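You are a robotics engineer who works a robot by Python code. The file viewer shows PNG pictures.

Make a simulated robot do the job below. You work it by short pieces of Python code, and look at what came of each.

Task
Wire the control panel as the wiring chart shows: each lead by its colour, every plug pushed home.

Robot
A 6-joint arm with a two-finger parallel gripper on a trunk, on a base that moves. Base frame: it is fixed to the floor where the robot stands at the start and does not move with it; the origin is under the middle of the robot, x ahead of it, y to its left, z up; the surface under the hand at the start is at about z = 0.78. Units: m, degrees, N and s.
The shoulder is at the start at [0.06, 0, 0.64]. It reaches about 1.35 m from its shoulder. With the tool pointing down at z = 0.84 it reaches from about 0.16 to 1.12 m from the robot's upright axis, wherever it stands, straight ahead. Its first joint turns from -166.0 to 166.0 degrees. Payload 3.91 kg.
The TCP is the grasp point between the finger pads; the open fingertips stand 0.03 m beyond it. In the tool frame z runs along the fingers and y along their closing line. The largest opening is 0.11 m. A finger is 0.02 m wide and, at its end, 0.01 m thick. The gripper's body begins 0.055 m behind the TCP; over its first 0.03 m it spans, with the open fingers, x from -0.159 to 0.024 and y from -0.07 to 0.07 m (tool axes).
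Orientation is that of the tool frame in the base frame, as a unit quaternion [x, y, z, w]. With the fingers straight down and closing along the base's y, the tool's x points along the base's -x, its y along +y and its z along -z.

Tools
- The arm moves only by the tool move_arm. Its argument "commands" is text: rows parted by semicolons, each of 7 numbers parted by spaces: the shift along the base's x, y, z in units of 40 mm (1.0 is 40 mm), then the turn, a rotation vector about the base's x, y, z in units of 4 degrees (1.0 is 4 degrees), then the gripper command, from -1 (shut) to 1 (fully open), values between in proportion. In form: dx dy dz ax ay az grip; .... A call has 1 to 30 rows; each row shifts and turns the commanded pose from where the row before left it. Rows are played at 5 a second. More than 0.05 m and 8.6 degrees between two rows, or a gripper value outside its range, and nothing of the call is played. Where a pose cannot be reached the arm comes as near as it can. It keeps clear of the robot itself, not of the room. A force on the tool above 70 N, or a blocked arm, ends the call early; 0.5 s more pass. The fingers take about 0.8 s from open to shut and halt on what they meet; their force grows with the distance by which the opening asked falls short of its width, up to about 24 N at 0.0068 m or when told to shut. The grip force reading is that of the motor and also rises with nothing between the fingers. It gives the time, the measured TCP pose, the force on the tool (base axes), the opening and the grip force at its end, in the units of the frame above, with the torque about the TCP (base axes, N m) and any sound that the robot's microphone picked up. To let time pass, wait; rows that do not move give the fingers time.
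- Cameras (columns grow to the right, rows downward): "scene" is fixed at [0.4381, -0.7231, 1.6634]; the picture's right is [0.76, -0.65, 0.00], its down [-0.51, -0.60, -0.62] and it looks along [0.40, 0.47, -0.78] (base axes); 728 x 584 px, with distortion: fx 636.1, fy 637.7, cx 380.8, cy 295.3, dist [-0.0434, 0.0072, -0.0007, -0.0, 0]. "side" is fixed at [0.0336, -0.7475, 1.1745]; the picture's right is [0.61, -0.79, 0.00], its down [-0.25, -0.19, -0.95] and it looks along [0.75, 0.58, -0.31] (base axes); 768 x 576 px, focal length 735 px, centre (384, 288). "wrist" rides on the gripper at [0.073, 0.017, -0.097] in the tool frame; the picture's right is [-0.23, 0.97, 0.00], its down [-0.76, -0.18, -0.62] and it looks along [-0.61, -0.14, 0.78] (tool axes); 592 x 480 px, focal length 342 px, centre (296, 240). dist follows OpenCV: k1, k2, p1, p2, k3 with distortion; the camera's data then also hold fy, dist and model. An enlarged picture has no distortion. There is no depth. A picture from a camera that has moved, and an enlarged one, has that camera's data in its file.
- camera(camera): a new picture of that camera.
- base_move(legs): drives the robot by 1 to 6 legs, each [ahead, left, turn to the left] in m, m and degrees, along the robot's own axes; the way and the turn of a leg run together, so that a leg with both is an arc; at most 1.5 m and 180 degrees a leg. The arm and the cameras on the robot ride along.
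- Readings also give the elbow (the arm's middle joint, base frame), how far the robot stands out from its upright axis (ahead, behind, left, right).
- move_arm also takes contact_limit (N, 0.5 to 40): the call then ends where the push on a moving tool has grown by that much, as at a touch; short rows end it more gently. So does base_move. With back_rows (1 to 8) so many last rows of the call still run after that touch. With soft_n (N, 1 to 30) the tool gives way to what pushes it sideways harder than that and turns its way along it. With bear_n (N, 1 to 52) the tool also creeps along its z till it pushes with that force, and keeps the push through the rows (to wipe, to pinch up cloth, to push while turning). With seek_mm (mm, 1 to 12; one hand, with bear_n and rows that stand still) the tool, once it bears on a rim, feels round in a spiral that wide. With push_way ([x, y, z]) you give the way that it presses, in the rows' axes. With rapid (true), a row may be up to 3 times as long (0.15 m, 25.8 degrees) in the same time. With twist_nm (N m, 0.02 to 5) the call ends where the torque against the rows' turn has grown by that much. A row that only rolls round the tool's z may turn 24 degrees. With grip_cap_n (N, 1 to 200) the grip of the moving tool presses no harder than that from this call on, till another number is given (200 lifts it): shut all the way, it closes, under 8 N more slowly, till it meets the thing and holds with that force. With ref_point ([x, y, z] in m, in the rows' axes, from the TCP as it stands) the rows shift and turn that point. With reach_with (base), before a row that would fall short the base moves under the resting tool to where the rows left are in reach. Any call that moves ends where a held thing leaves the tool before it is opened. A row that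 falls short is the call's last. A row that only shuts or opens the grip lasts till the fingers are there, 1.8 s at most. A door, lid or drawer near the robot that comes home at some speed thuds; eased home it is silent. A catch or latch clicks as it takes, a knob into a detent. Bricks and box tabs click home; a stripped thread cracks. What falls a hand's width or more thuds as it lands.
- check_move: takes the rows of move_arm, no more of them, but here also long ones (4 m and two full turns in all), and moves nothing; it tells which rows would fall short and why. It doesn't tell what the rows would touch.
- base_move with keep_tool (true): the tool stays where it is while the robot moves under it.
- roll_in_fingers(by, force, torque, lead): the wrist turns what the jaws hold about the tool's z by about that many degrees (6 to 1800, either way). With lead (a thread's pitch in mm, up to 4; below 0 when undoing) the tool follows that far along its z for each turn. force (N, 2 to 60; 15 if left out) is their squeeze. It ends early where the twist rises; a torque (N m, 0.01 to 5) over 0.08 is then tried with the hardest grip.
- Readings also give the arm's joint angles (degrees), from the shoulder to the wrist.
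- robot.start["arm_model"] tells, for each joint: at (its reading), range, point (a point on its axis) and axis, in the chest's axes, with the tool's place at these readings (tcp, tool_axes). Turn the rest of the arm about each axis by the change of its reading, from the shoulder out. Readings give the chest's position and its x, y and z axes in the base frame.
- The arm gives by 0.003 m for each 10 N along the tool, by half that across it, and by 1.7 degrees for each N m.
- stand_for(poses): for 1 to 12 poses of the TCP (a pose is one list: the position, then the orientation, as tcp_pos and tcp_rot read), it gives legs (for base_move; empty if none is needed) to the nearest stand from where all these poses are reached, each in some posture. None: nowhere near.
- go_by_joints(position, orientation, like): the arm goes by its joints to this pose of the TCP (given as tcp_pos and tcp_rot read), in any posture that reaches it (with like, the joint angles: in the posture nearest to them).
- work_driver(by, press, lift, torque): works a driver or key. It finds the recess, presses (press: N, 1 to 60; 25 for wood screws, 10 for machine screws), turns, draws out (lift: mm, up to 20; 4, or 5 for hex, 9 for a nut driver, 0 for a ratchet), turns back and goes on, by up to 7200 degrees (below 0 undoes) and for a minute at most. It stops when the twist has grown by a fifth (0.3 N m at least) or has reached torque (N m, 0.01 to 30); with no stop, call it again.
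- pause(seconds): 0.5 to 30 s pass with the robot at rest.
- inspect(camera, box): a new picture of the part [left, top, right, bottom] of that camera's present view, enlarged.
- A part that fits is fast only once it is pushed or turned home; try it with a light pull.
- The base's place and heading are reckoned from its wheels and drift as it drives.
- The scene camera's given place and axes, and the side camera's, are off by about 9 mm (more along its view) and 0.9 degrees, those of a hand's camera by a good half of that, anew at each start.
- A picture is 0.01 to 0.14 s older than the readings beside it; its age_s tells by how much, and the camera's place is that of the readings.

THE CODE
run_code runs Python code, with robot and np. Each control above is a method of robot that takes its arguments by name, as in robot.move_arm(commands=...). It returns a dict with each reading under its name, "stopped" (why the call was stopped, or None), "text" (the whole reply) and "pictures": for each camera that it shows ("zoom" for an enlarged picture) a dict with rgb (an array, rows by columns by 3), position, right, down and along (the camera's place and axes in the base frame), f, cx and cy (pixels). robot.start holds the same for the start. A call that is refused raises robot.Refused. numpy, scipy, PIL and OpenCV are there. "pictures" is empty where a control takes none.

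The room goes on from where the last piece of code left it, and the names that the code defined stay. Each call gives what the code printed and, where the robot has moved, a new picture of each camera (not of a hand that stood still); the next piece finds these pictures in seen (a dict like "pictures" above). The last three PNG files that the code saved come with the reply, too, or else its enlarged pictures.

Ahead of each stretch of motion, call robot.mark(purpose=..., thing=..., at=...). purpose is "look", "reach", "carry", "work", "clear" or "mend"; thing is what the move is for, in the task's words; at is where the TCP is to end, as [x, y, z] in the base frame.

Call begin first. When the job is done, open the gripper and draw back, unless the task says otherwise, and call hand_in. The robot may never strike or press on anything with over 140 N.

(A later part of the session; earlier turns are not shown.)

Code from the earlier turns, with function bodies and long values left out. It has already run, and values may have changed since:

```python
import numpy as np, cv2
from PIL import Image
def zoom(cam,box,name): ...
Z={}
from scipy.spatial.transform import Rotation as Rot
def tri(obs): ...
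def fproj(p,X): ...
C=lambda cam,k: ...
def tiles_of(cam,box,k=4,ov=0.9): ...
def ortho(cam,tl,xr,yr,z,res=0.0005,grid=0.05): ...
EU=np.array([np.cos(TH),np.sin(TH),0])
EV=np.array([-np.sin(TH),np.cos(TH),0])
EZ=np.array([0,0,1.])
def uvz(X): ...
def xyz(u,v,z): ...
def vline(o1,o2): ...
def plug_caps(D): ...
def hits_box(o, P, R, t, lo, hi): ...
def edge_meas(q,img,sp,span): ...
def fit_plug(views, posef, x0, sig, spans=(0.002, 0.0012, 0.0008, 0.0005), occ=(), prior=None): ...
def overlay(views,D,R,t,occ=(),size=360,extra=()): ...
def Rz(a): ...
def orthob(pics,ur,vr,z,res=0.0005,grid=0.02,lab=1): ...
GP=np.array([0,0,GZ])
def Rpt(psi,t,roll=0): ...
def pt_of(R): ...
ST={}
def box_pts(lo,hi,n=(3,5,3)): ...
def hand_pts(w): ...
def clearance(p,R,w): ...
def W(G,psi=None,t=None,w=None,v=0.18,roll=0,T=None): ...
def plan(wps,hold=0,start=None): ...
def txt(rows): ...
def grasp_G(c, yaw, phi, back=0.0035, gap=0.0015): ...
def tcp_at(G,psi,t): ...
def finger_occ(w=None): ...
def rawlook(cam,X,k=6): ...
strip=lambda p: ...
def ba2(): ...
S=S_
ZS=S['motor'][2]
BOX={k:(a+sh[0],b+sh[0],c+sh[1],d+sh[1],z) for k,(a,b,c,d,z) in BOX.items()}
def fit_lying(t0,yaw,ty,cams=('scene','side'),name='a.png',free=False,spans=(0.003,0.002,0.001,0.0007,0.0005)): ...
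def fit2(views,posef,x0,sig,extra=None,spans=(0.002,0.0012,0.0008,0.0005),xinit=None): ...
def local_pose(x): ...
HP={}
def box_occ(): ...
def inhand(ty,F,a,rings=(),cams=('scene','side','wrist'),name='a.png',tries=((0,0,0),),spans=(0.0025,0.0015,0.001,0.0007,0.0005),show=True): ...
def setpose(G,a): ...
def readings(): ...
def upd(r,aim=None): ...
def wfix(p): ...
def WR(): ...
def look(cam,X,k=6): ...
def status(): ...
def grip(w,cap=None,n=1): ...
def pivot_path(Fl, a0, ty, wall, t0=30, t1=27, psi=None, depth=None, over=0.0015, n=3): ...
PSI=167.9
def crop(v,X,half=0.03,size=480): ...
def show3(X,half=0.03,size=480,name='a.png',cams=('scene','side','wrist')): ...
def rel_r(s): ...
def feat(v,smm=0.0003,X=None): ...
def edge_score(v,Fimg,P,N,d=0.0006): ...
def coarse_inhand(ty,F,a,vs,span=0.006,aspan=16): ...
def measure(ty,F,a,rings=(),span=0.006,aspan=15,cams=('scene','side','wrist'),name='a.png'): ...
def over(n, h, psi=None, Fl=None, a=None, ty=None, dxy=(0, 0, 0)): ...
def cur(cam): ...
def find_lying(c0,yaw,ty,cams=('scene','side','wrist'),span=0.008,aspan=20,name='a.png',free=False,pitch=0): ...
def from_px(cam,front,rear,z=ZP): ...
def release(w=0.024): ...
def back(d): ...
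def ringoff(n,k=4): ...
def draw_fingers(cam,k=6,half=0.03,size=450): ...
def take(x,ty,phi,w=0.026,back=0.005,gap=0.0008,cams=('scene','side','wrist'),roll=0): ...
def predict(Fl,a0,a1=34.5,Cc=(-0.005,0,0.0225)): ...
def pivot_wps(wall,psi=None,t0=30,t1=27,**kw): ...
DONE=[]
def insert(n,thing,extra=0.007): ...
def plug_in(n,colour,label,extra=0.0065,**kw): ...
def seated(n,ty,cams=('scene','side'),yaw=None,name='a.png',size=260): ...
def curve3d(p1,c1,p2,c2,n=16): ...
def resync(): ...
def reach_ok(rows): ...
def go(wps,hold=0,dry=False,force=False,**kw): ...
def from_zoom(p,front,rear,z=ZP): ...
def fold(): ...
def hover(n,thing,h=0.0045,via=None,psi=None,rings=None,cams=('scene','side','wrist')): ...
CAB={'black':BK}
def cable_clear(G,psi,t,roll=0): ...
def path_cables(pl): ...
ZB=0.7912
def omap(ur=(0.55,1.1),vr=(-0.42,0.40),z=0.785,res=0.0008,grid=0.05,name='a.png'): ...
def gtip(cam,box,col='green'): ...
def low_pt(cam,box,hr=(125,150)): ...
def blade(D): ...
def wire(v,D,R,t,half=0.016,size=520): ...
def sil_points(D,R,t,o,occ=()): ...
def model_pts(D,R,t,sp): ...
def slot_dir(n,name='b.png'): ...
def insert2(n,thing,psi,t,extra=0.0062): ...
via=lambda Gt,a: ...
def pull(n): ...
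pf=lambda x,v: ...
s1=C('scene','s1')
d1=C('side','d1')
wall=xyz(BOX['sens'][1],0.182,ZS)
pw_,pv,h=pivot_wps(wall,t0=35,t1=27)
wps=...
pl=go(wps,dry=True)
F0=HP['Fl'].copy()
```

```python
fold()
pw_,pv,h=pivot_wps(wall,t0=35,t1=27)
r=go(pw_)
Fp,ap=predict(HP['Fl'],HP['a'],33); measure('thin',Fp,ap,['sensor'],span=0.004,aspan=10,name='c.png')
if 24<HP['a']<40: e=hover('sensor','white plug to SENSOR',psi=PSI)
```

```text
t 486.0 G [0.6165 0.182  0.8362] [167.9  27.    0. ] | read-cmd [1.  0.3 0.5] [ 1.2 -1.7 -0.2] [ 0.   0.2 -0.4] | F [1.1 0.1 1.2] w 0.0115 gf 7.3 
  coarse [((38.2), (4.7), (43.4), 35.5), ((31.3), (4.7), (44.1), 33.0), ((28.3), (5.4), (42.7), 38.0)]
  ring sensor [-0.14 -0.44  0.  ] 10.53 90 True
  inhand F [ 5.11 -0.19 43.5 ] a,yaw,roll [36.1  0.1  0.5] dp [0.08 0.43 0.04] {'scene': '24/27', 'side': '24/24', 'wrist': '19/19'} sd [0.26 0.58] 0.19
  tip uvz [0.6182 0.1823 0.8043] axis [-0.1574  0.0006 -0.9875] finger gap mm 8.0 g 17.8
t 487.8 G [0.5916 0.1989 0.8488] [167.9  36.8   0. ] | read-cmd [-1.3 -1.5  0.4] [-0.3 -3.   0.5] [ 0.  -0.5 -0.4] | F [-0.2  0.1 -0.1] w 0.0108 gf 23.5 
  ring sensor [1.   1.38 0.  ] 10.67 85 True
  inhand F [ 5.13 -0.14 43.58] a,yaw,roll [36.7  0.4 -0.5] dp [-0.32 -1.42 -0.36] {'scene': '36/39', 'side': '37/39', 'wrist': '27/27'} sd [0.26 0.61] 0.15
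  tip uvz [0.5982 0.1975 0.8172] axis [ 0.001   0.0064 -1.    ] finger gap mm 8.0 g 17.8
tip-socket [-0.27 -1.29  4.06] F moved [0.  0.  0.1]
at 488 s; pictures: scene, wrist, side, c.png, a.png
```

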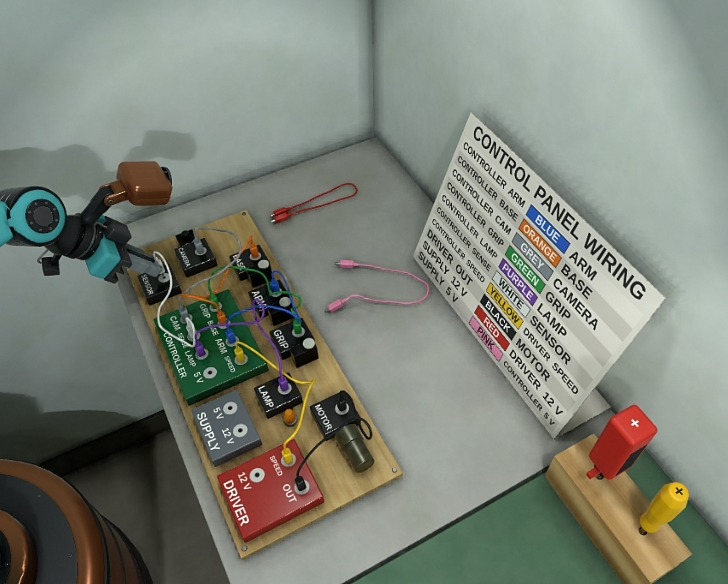

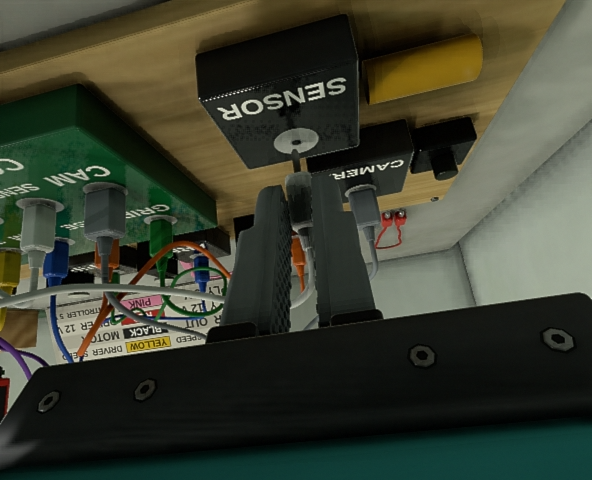

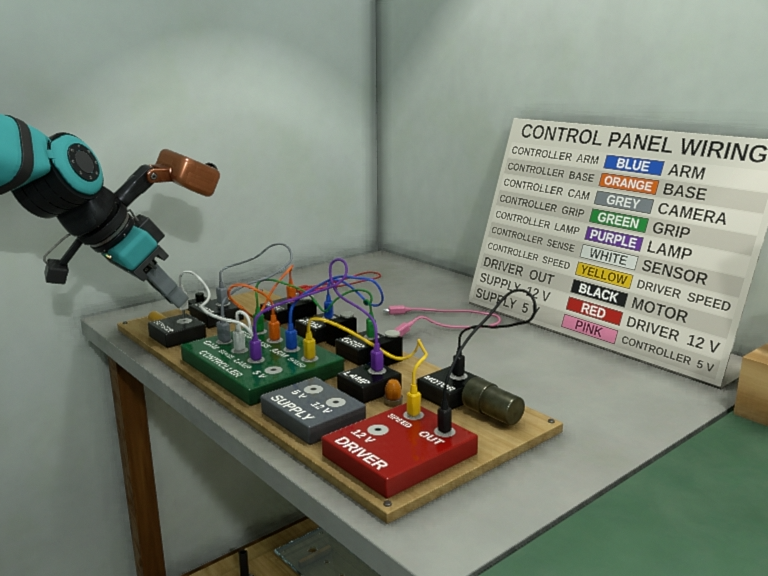

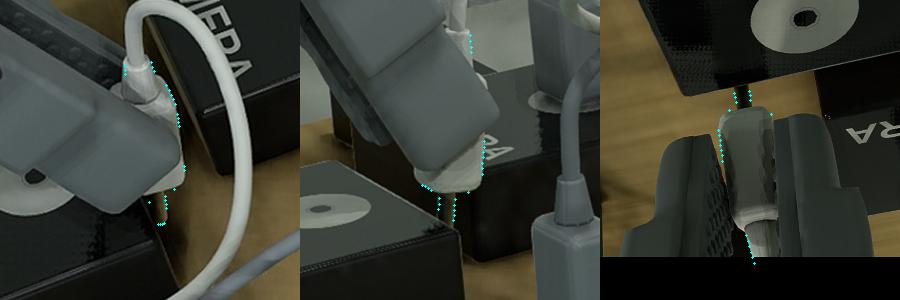

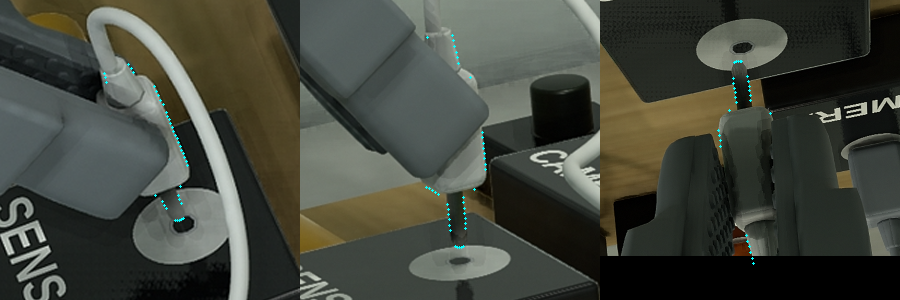

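```python
r=insert('sensor','white plug into SENSOR',0.0058); print(DONE)
c0,yaw=from_px('scene',(331,308),(343,301)); print(uvz(c0),yaw)
xn=find_lying(c0+EZ*0.003,yaw,'thick',cams=('scene','side'),free=True,pitch=15,name='c.png')
c0,yaw=from_px('scene',(340,264),(353,264)); print(uvz(c0),yaw)
xf=find_lying(c0,yaw,'thick',cams=('scene','side'),free=True)
```

```text
t 490.3 G [0.5918 0.2002 0.8255] [167.9  36.8   0. ] | read-cmd [ 0.4 -1.6  4.3] [ 0.7 -2.5  6. ] [-0.1  0.5 -0.2] | F [ 1.7 -3.7 13.7] w 0.0108 gf 23.9 
    heard: snap
t 491.4 G [0.5918 0.2002 0.833 ] [167.9  36.8   0. ] | read-cmd [ 1.4 -1.8 -2.5] [ 0.9 -2.6 -1.3] [-0.1 -0.3 -0.3] | F [ 2.3 -1.  -4.1] w 0.0108 gf 24.6 
HOLDS sensor
['drvout', 'motor', 'cspeed', 'drvspeed', 'base', 'cbase', 'arm', 'carm', 'grip', 'cgrip', 'lamp', 'clamp', 'camera', 'ccam', 'csense', 'sensor']
[0.8479 0.0203 0.7853] 176.42470830030868
plug uvz [0.8428 0.016  0.7901] yaw,pitch,roll [160.6  22.    0.6] {'scene': '61/62', 'side': '27/30'}
[0.9044 0.0965 0.7853] 139.14082549365537
plug uvz [0.9044 0.0967 0.7851] yaw,pitch,roll [134.7   0.2  -4. ] {'scene': '63/63', 'side': '59/66'}
at 491 s; pictures: scene, wrist, side, b.png, c.png, a.png
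```

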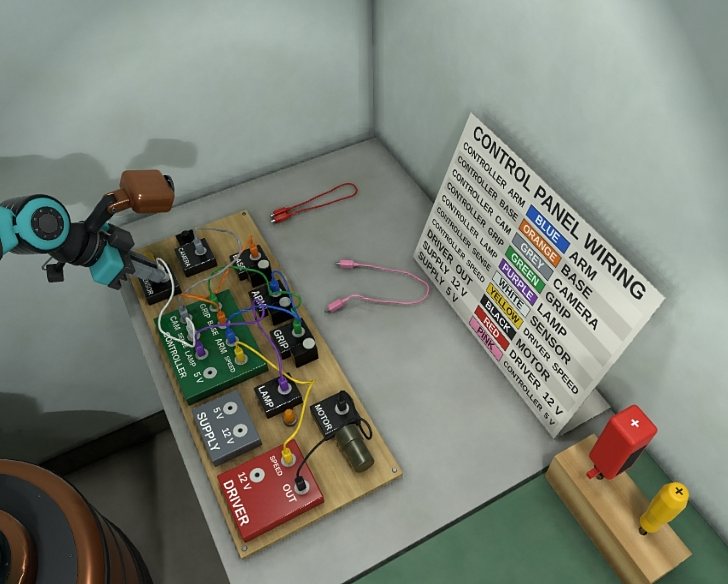

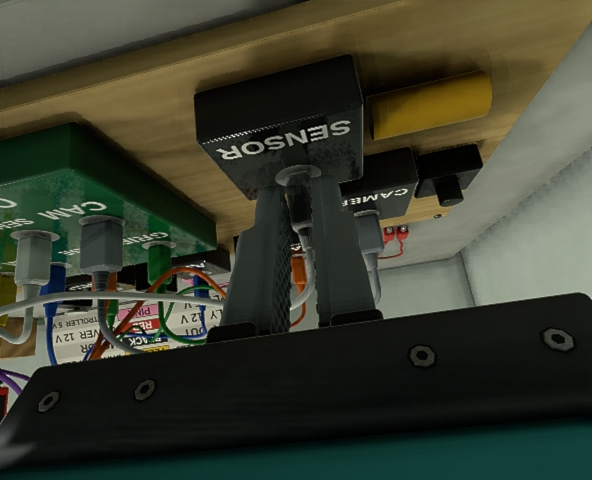

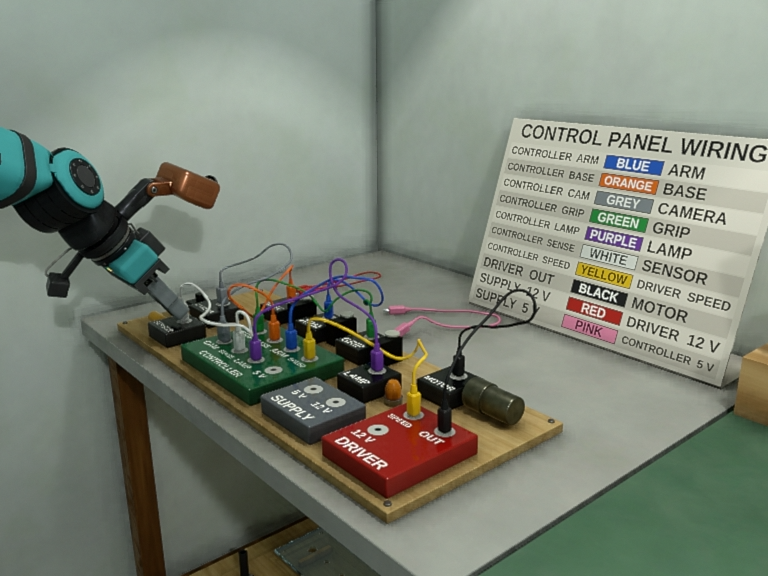

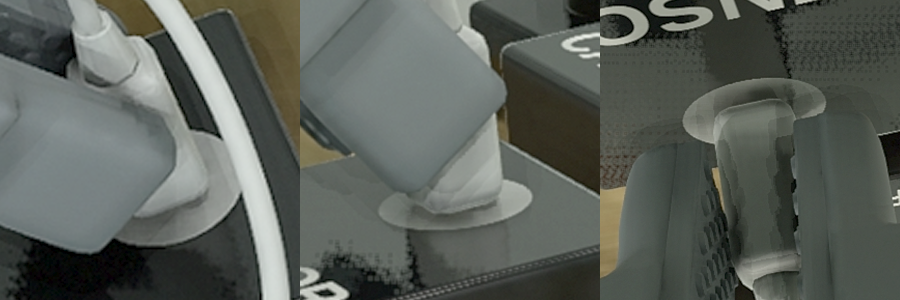

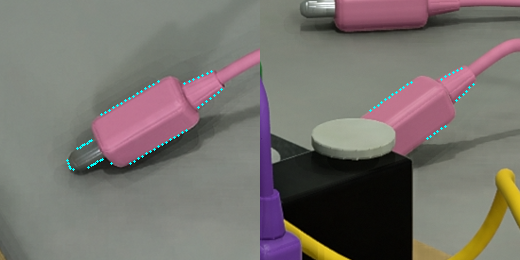

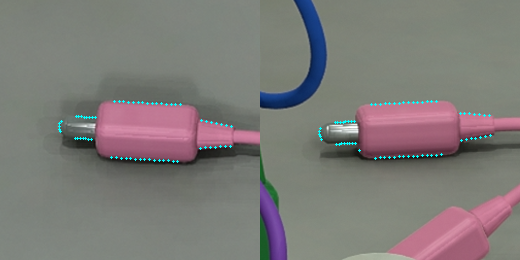

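```python
def grasp_free(x,back=0.005,up=0.0012):
    Rp=Rz(x[3])@Rot.from_euler('y',x[4],degrees=True).as_matrix(); return x[:3]-Rp[:,0]*back+Rp[:,2]*up,Rp[:,0]
x0=xn.copy(); Gk,ax=grasp_free(x0); R=Rpt(x0[3],-10); print(uvz(Gk),clearance(Gk-R@GP,R,0.022),cable_clear(Gk,x0[3],-10))
robot.mark(purpose='clear',thing='white plug in SENSOR',at=tcp_at(back(0.04),*ST['a'][:2]))
release(0.021)
wps=[W(back(0.04),v=0.09),W(xyz(0.58,0.19,0.965),PSI,25,v=0.16),W(xyz(0.74,0.10,0.99),164,5,w=0.024,v=0.22),W(xyz(0.85,0.02,0.91),x0[3],-8,v=0.2),W(Gk+EZ*0.035,x0[3],-10,w=0.024,v=0.14)]
pl=go(wps,dry=True); print(path_cables(pl))
robot.mark(purpose='reach',thing='pink lead, first plug',at=tcp_at(Gk,x0[3],-10))
r=go(wps,hold=1)
x=find_lying(x0[:3],x0[3],'thick',cams=('scene','side','wrist'),span=0.004,aspan=8,free=True,pitch=22)
xw=find_lying(x0[:3],x0[3],'thick',cams=('wrist',),span=0.004,aspan=8,pitch=22,name='b.png')
```

```text
[0.847  0.0155 0.7931] {'finger': (0.0071, 'table'), 'body': (0.0716, 'sv1'), 'copper': (0.0214, 'chart'), 'cam': (0.0907, 'sv2'), 'wrist': (0.1234, 'chart')} {}
t 492.3 G [0.5918 0.2002 0.832 ] [167.9  36.8   0. ] | read-cmd [ 0.7 -1.  -0.4] [-0.4 -2.1  0.4] [-0.2 -0.3 -0.2] | F [-0.5 -0.4  0.2] w 0.0209 gf 0.0 
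21 rows {'finger': (0.013, 'sens'), 'body': (0.0824, 'sens'), 'copper': (0.032, 'chart'), 'cam': (0.1245, 'sens'), 'wrist': (0.134, 'chart')} every row is in reach
{}
t 496.9 G [0.847  0.0155 0.8281] [160.6 -10.    0. ] | read-cmd [ 0.5 -1.7  0.2] [ 0.  -2.6 -0. ] [-0.   0.  -0.2] | F [-0.1 -0.4 -0.5] w 0.0242 gf 0.0 
plug uvz [0.8434 0.0167 0.7896] yaw,pitch,roll [159.1  23.9  -1.4] {'scene': '43/47', 'side': '30/30', 'wrist': '67/69'}
plug uvz [0.8434 0.0167 0.7901] yaw,pitch,roll [159.  22.  -0.] {'wrist': '68/68'}
at 497 s; pictures: scene, wrist, side, a.png, b.png
```

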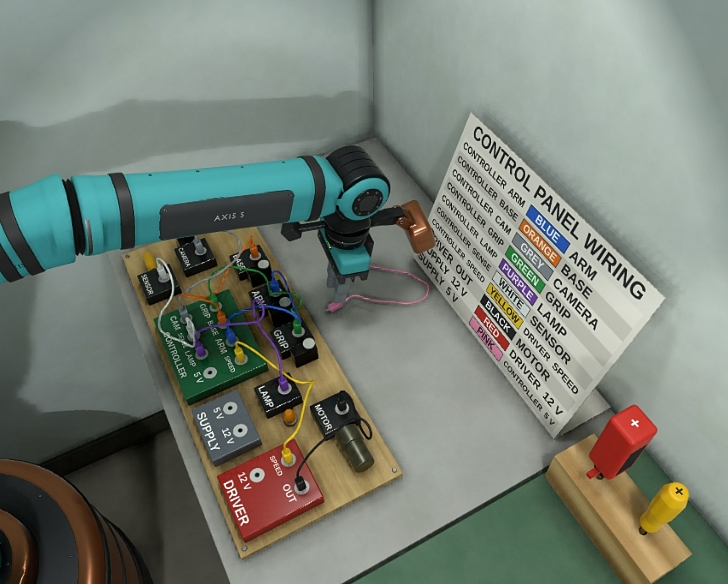

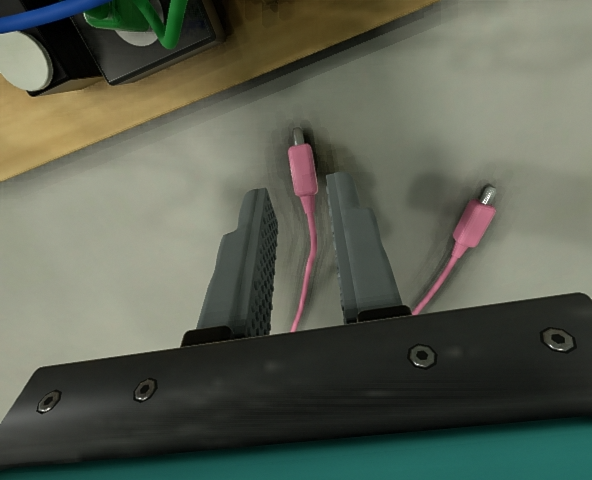

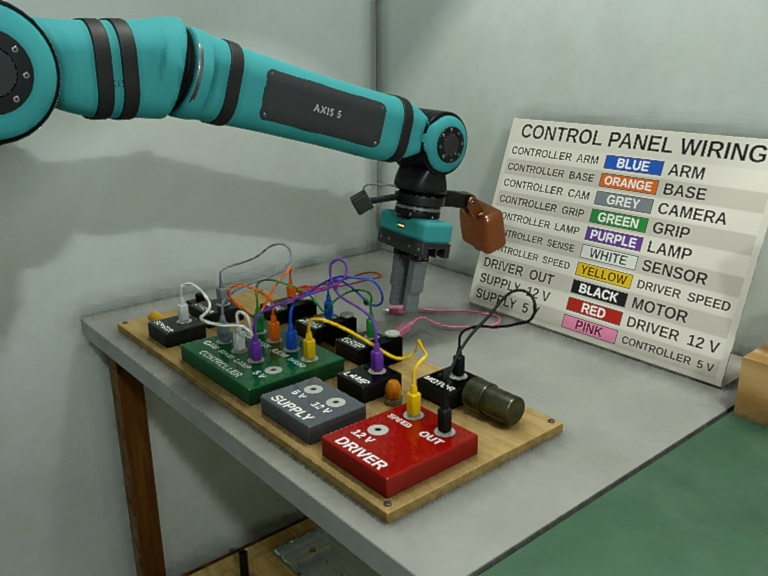

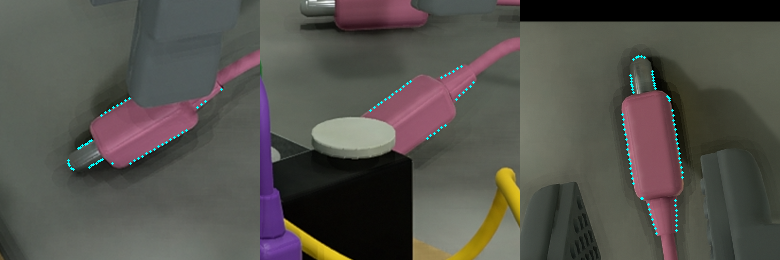

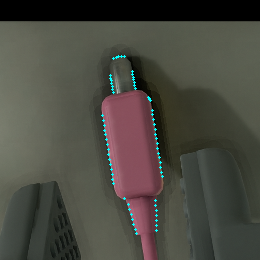

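```python
Gk,ax=grasp_free(x,back=0.005,up=0.0022)
go([W(Gk,x[3],-10,0.024,v=0.06)]); grip(0,8)
Fl=ST['R'].T@(x[:3]+ax*0.0125-ST['p']); Fl[1]=0; print('  expected F',np.round(Fl*1000,1))
inhand('thick',Fl,80-x[4],spans=(0.002,0.0012,0.0008,0.0005))
wall=xyz(0.795,-0.121,ZB)
pw_,pv,h=pivot_wps(wall,t0=22,t1=25,depth=0.0048)
print([ (uvz(q['G']).round(4).tolist(),round(float(q['t']),1)) for q in pw_])
wps=[W(ST['G']+EZ*0.025,None,-8,v=0.08),W(xyz(0.86,-0.07,0.86),165,6,v=0.14),W(pv[0][0]-h*0.012+EZ*0.028,PSI,21,v=0.12)]+pw_
pl=go(wps,dry=True); print(path_cables(pl))
```

```text
t 498.1 G [0.8471 0.0161 0.7936] [159.1 -10.    0. ] | read-cmd [ 0.9 -2.   0.1] [ 1.6 -3.2  0.3] [-0.1 -0.2 -0.3] | F [-0.4  0.2 -1.3] w 0.0242 gf 0.0 
t 499.5 G [0.8471 0.0161 0.7936] [159.1 -10.    0. ] | read-cmd [ 1.2 -1.3 -0.5] [ 1.1 -3.1  0.3] [-0.1 -0.4 -0.3] | F [-0.  -0.2  0.1] w 0.0115 gf 8.0 
  expected F [13.3  0.  36.8]
  inhand F [13.92 -0.04 36.33] a,yaw,roll [55.4  0.3 -0.3] dp [ 0.14 -0.41  0.05] {'scene': '27/28', 'side': '8/8', 'wrist': '30/30'} sd [0.29 0.69] 0.76
  tip uvz [0.8231 0.0194 0.7811] axis [-0.8986  0.1412 -0.4155] finger gap mm 6.8 g 17.8
[([0.8143, -0.1209, 0.8076], 22.0), ([0.8103, -0.1209, 0.8076], 22.0), ([0.8055, -0.121, 0.8098], 23.0), ([0.8004, -0.121, 0.8111], 24.0), ([0.7951, -0.121, 0.8115], 25.0)]
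16 rows {'finger': (0.0107, 'board'), 'body': (0.043, 'sv1'), 'copper': (0.0245, 'chart'), 'cam': (0.062, 'led'), 'wrist': (0.1171, 'sv1')} every row is in reach
{'black/body': 1, 'blue/body': 7, 'purple/cam': 7}
at 500 s; pictures: scene, wrist, side, a.png
```

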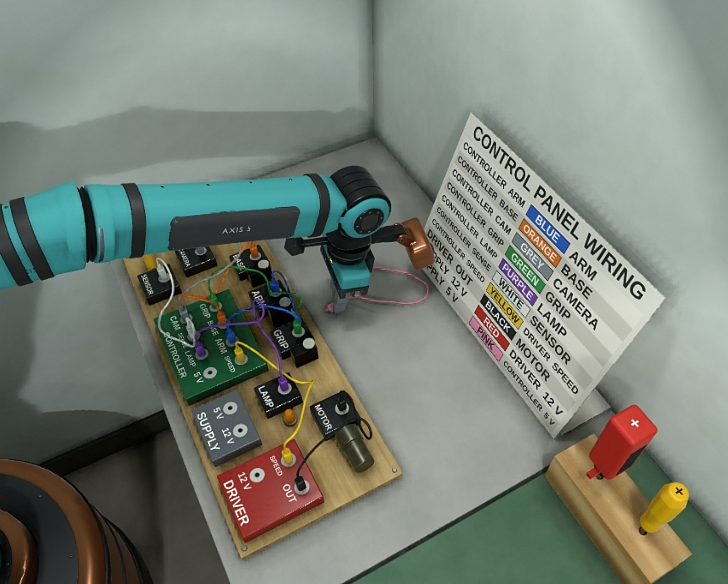

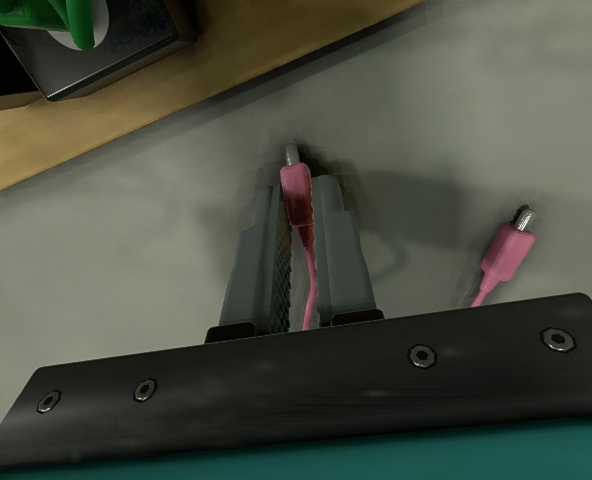

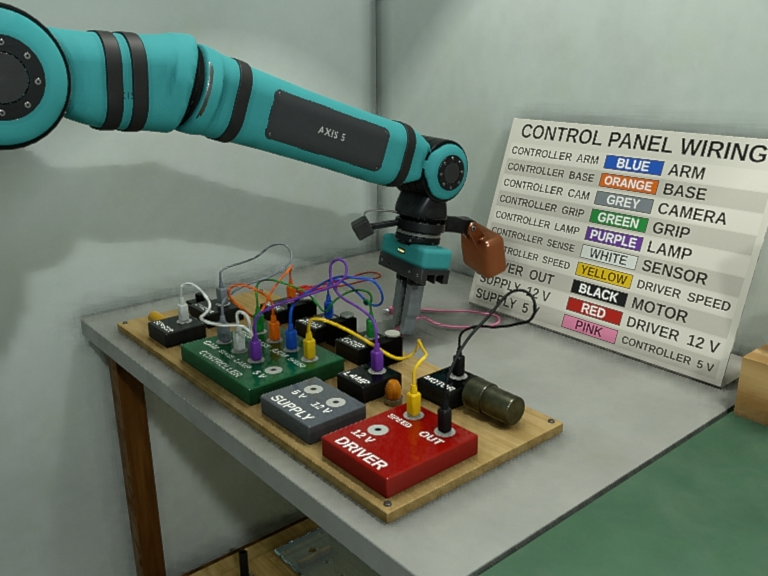

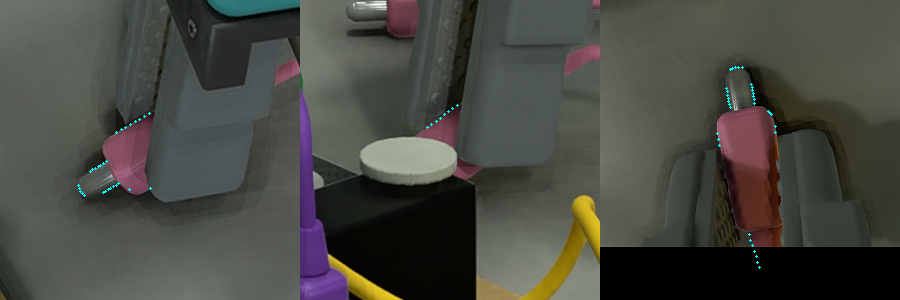

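```python
HP['dp']=np.zeros(3)
robot.mark(purpose='carry',thing='pink plug, tipped upright at the board edge',at=tcp_at(pw_[-1]['G'],PSI,25))
r=go(wps)
Fp,ap=predict(HP['Fl'],HP['a'],31); measure('thick',Fp,ap,[],span=0.004,aspan=10)
```

```text
t 503.2 G [ 0.7951 -0.121   0.8115] [167.9  25.    0. ] | read-cmd [ 1.3 -1.1  0.6] [ 1.4 -2.4 -0.9] [ 0.1 -0.2 -0.5] | F [ 1.8 -0.2  0.2] w 0.0115 gf 8.1 
  coarse [((17.9), (5.3), (45.2), 23.5), ((17.8), (6.0), (45.2), 26.0), ((16.9), (4.6), (45.9), 21.0)]
  inhand F [ 5.59 -0.03 45.78] a,yaw,roll [25.1  0.8  0.7] dp [-0.15  0.08 -0.13] {'side': '11/12', 'wrist': '16/19'} sd [0.74 0.9 ] 2.23
  tip uvz [ 0.7986 -0.1208  0.7807] axis [-0.0024  0.0145 -0.9999] finger gap mm 12.4 g 21.0
at 503 s; pictures: scene, wrist, side, a.png
```

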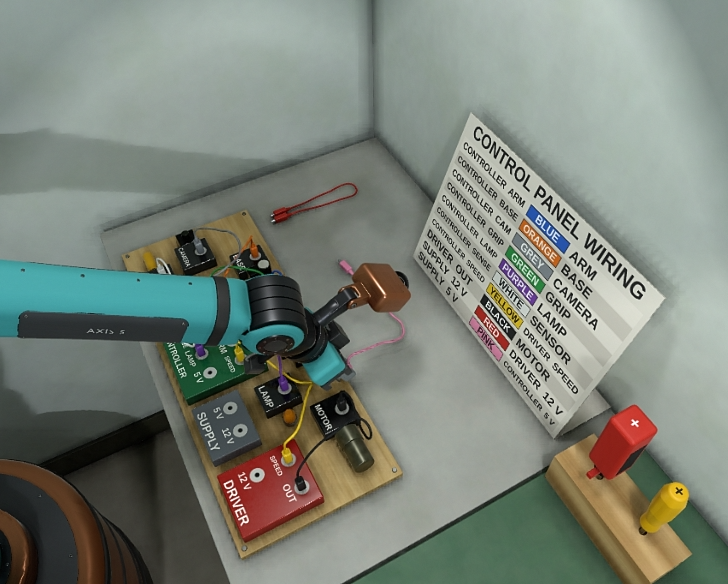

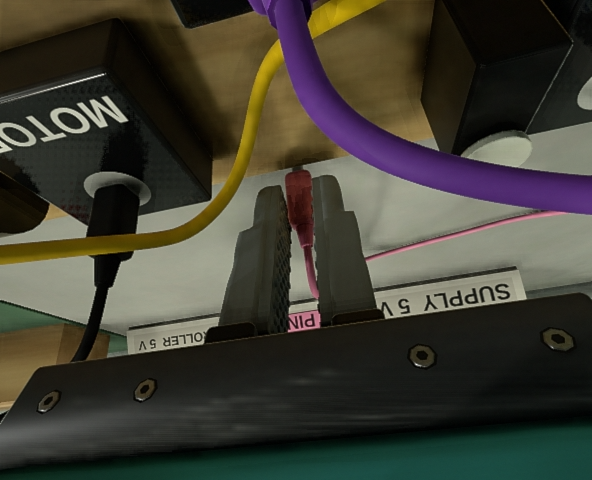

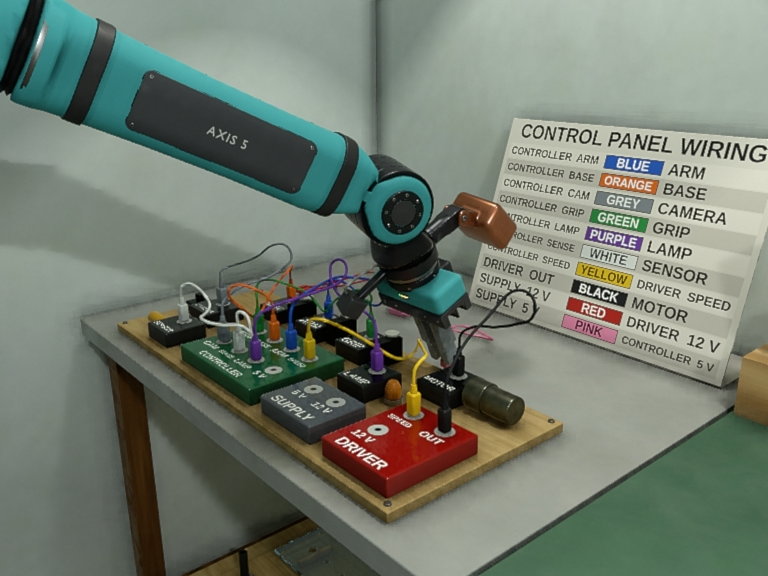

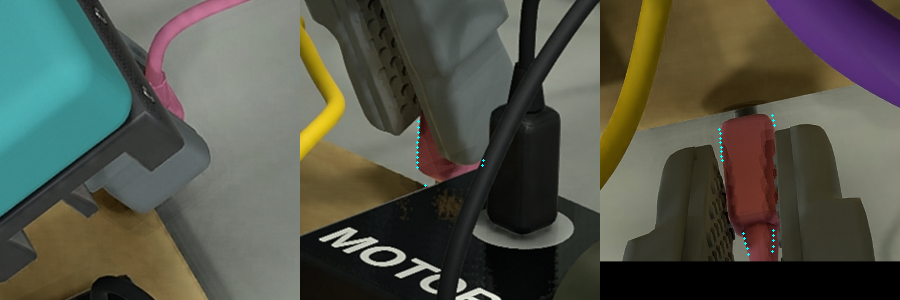

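```python
HP['dp']=np.zeros(3); G=ST['G']; hb=-Rz(ST['a'][0])[:,0]
wps=[W(G+hb*0.003+EZ*0.018,None,26,v=0.04),W(xyz(0.85,-0.10,0.93),PSI,27,v=0.16),W(xyz(0.87,-0.03,1.10),PSI,28,v=0.18),W(xyz(0.84,-0.10,1.22),PSI,28,v=0.14),W(xyz(0.61,-0.15,1.22),PSI,28,v=0.16),W(xyz(0.56,-0.20,1.17),PSI,28,v=0.08)]
pl=go(wps,dry=True); print(path_cables(pl))
robot.mark(purpose='carry',thing='pink lead to the controller',at=tcp_at(wps[-1]['G'],PSI,28))
r=go(wps,hold=2,grip_cap_n=200); print(r['joint angles'])
Image.fromarray(np.zeros((4,4,3),np.uint8)).save('z.png')
```

```text
32 rows {'finger': (0.0141, 'board'), 'body': (0.0463, 'sv1'), 'copper': (0.1479, 'sv1'), 'cam': (0.0639, 'led'), 'wrist': (0.1215, 'led')} every row is in reach
{'black/body': 10, 'blue/body': 7}
t 510.6 G [ 0.56 -0.2   1.17] [167.9  28.    0. ] | read-cmd [ 0.9 -1.1  0.6] [ 1.4 -2.9  1. ] [ 0.  -0.1 -0.2] | F [-0.2 -0.2 -0.2] w 0.011 gf 24.5 
[41.2, -12.3, 0.0, 91.7, 13.8, 76.2, -29.5]
at 511 s; pictures: scene, wrist, side
```

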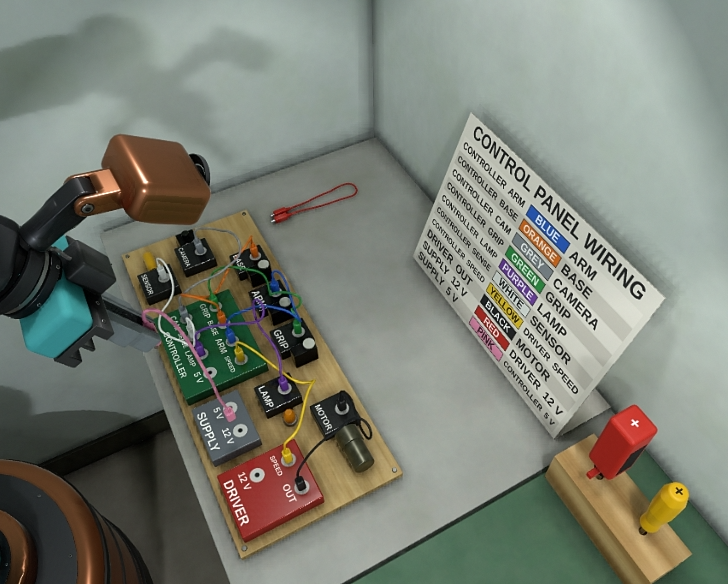

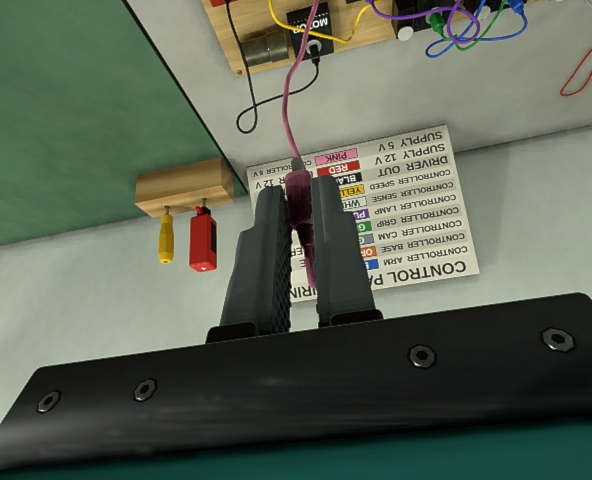

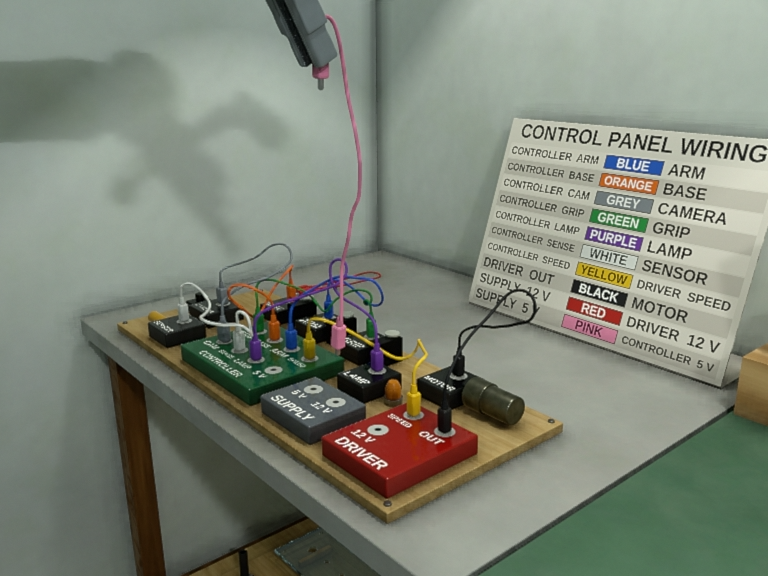

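```python
measure('thick',[0.0056,0,0.045],28,[],span=0.004,aspan=8,name='b.png'); print(HP['Fl'])
for i in range(3):
    A=low_pt('scene',[190,385,310,481],hr=(155,178)); B=low_pt('side',[290,300,418,396],hr=(155,178))
    X=tri([A,B])[0]; print(uvz(X),uvz(X-ST['G']),np.round(A[1]),np.round(B[1]))
Image.fromarray(np.hstack([A[0]['rgb'][:576],B[0]['rgb'][:576]])).save('a.png')
```

```text
coarse [((33.4), (5.1), (45.9), 30.0), ((32.2), (3.7), (43.8), 27.5), ((28.9), (3.7), (43.8), 25.0)]
  inhand F [ 5.08 -0.19 44.78] a,yaw,roll [29.6  0.7  0.5] dp [ 0.13 -0.26  0.07] {'scene': '15/18', 'side': '32/32', 'wrist': '21/24'} sd [0.32 0.67] 0.37
  tip uvz [ 0.5646 -0.2003  1.1408] axis [-0.0276  0.0125 -0.9995] finger gap mm 10.4 g 19.5
[ 0.0051 -0.0002  0.0448]
[ 0.5978 -0.1854  0.8874] [ 0.0378  0.0146 -0.2826] [241. 298.] [369. 334.]
[ 0.5973 -0.1852  0.8917] [ 0.0373  0.0148 -0.2783] [239. 291.] [361. 308.]
[ 0.5972 -0.1852  0.8884] [ 0.0372  0.0148 -0.2816] [242. 299.] [360. 326.]
at 514 s; pictures: b.png, a.png
```

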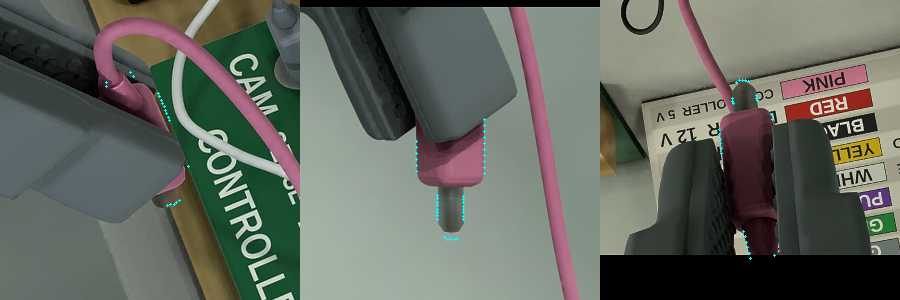

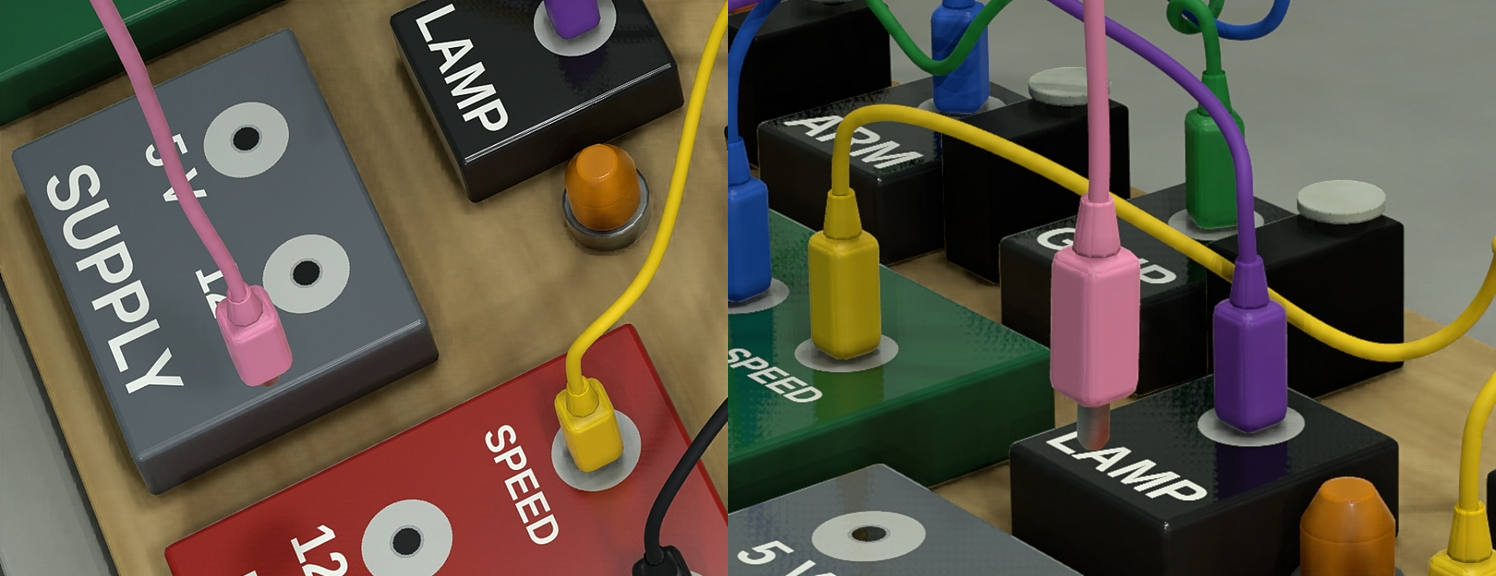

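```python
HP['dp']=np.zeros(3); HP['Fl']=HP['Fl']-np.array([0.0002,0,0.0005]); a_=HP['a']+0.2; Gt=over('c5v',0.0048,PSI,a=a_); print(uvz(Gt))
wps=[W(xyz(0.565,-0.238,1.121),PSI,28,v=0.05),W(xyz(0.569,-0.205,1.083),PSI,28,v=0.06),W(xyz(0.577,-0.12,0.995),PSI,29,v=0.11),W(xyz(0.585,-0.045,0.91),PSI,a_,v=0.12),W(Gt-EU*0.006-EV*0.002+EZ*0.012,PSI,a_,v=0.10),W(Gt,PSI,a_,v=0.05)]
pl=go(wps,dry=True); print(path_cables(pl))
robot.mark(purpose='carry',thing='pink plug to CONTROLLER 5 V',at=tcp_at(Gt,PSI,a_))
r=go(wps,hold=1)
F0=HP['Fl'].copy()
inhand(HP['ty'],HP['Fl'],HP['a'],['c5v'],spans=(0.0013,0.0009,0.0006,0.0005))
e=HP['tipw']-S['c5v']; print('tip-socket',np.round(uvz(e)*1000,2),'F moved',np.round((HP['Fl']-F0)*1000,1))
vs=HP['vs']; Image.fromarray(np.hstack([crop(v,S['c5v']+EZ*0.008,0.02,400) for v in vs])).save('b.png')
```

```text
[ 0.6002 -0.0261  0.8466]
28 rows {'finger': (0.0243, 'ctl'), 'body': (0.093, 'sup'), 'copper': (0.1576, 'sv1'), 'cam': (0.1261, 'ctl'), 'wrist': (0.1735, 'ctl')} every row is in reach
{}
t 519.6 G [ 0.6002 -0.0261  0.8466] [167.9  29.8   0. ] | read-cmd [ 0.2 -1.8 -0. ] [-0.4 -2.7  0.8] [ 0.4 -0.2 -0.6] | F [ 0.4 -0.  -0.4] w 0.011 gf 24.0 
  ring c5v [-0.25  0.98  0.  ] 10.47 82 True
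  inhand F [ 5.41  0.02 43.41] a,yaw,roll [30.1  0.8 -0.3] dp [-0.03 -0.93  0.15] {'scene': '10/14', 'side': '17/21', 'wrist': '21/23'} sd [0.28 0.63] 0.32
  tip uvz [ 0.6045 -0.0269  0.8186] axis [-0.0053  0.0141 -0.9999] finger gap mm 9.3 g 18.5
tip-socket [-0.97 -0.59  5.44] F moved [ 0.5  0.2 -0.9]
at 520 s; pictures: scene, wrist, side, a.png, b.png
```

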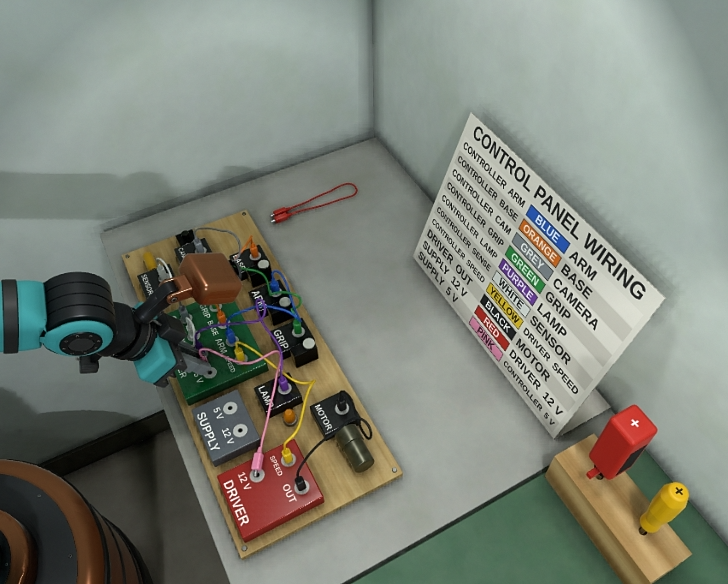

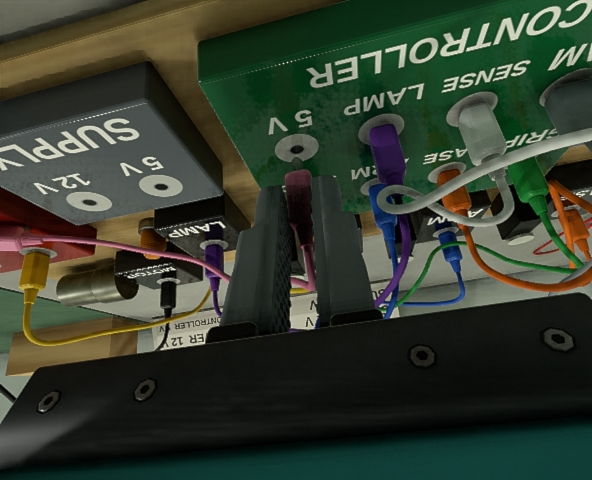

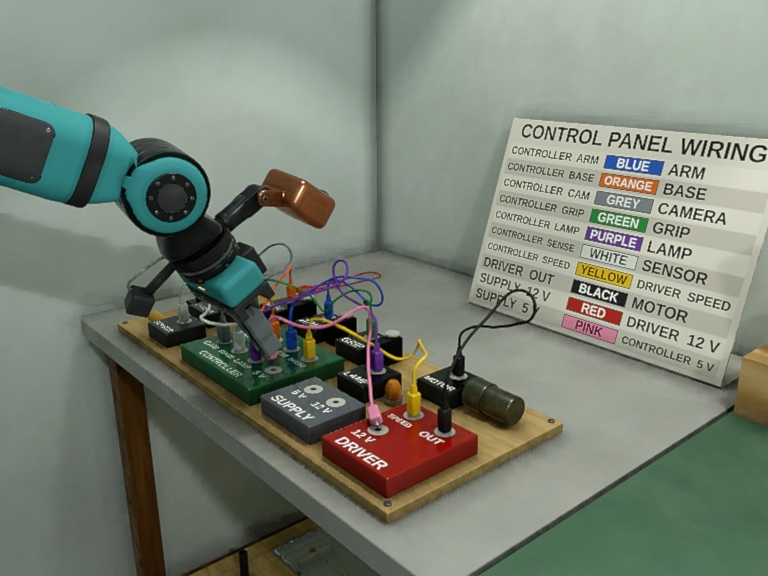

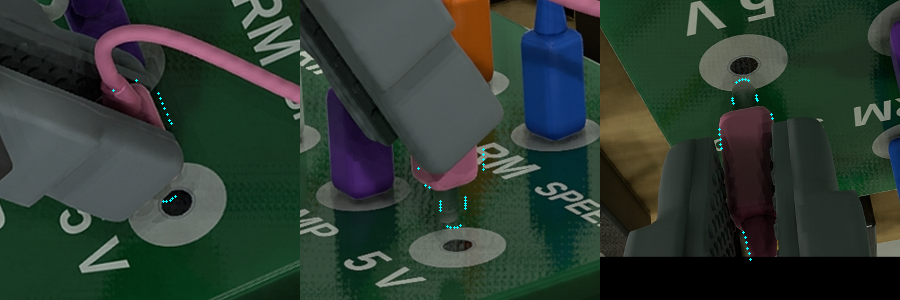

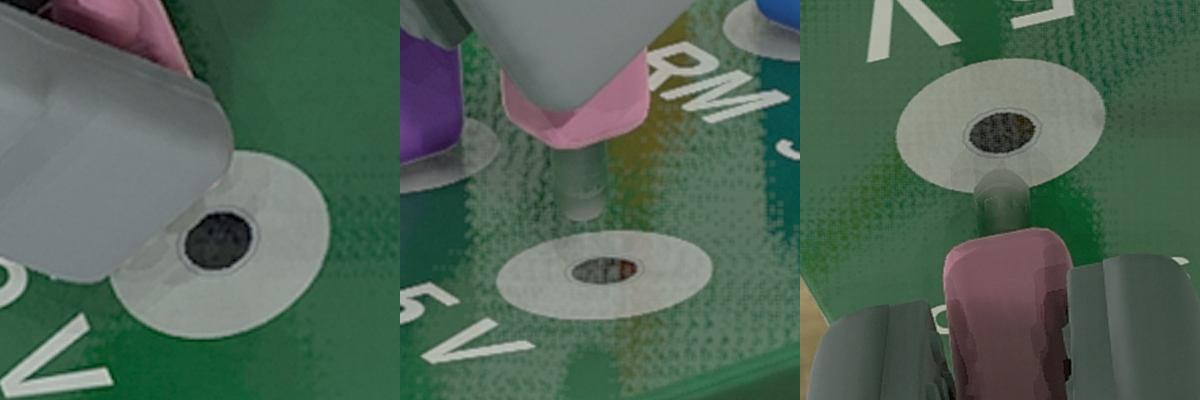

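```python
measure('thick',HP['Fl'],HP['a'],['c5v'],span=0.005,aspan=8)
e=HP['tipw']-S['c5v']; print('tip-socket',np.round(uvz(e)*1000,2))
vs=show3(S['drv12']+EZ*0.012,0.035,480,'b.png',cams=('scene','side'))
```

```text
coarse [((20.7), (6.7), (43.3), 29.6), ((19.9), (5.3), (41.9), 27.1), ((18.6), (6.7), (42.6), 32.1)]
  ring c5v [-0.25  0.98  0.  ] 10.47 82 True
  inhand F [ 6.78  0.19 43.03] a,yaw,roll [29.8  1.   0.2] dp [-0.09 -0.89  0.3 ] {'scene': '9/11', 'side': '20/23', 'wrist': '21/24'} sd [0.28 0.62] 0.29
  tip uvz [ 0.6031 -0.0266  0.8184] axis [-0.0007  0.0168 -0.9999] finger gap mm 9.7 g 18.8
tip-socket [-2.37 -0.35  5.24]
at 520 s; pictures: a.png, b.png
```

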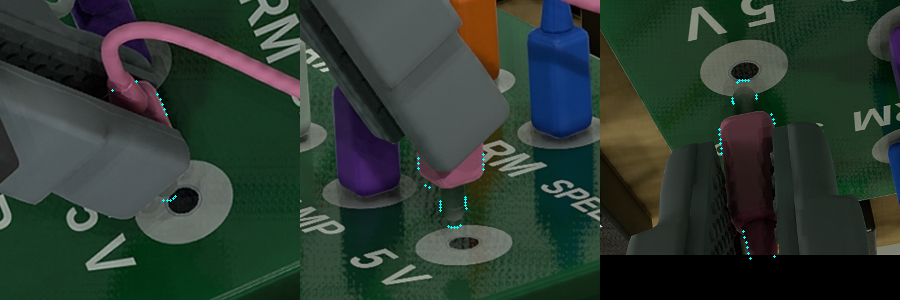

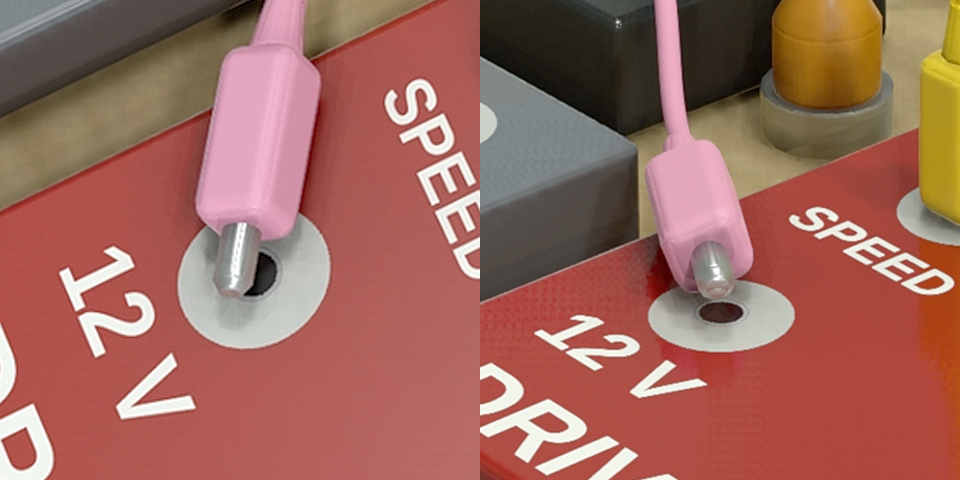

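```python
def pinwire(v,F,Rw,rp,lp,hole,half=0.013,size=520,ch=0.0012):
    Xc=hole+EZ*0.008; c=fproj(v,Xc); k=v['f']/np.linalg.norm(Xc-v['position']); s=size/2/(half*k)
    A=np.array([[s,0,size/2-s*(c[0]-0.5)],[0,s,size/2-s*(c[1]-0.5)]])
    im=cv2.warpAffine(v['rgb'],A,(size,size),flags=cv2.INTER_CUBIC); im=(255*(im/255.)**0.6).astype(np.uint8)
    an=np.linspace(0,2*np.pi,28,endpoint=False)
    def circ(C_,r,e1,e2,col):
        for u in (fproj(v,C_+r*(np.cos(an)[:,None]*e1+np.sin(an)[:,None]*e2))-c)*s+size/2: cv2.circle(im,tuple(np.round(u).astype(int).tolist()),1,col,-1)
    for d,r in ((0,rp),(lp-ch*1.3,rp),(lp,rp-ch)): circ(F+Rw[:,0]*d,r,Rw[:,1],Rw[:,2],(255,0,0))
    circ(hole,0.0105,EU,EV,(0,255,255)); circ(hole,0.0031,EU,EV,(0,255,255))
    return im
def pincheck(n,rp=0.00255,lp=0.0096,d=np.zeros(3),name='b.png'):
    Image.fromarray(np.hstack([pinwire(v,HP['Fw']+d-(HP['dp'] if v['name']=='wrist' else 0),HP['Rw'],rp,lp,S[n]-(HP['dp'] if v['name']=='wrist' else 0),size=480) for v in HP['vs']])).save(name)
pincheck('c5v')
```

```text
at 520 s; pictures: b.png
```

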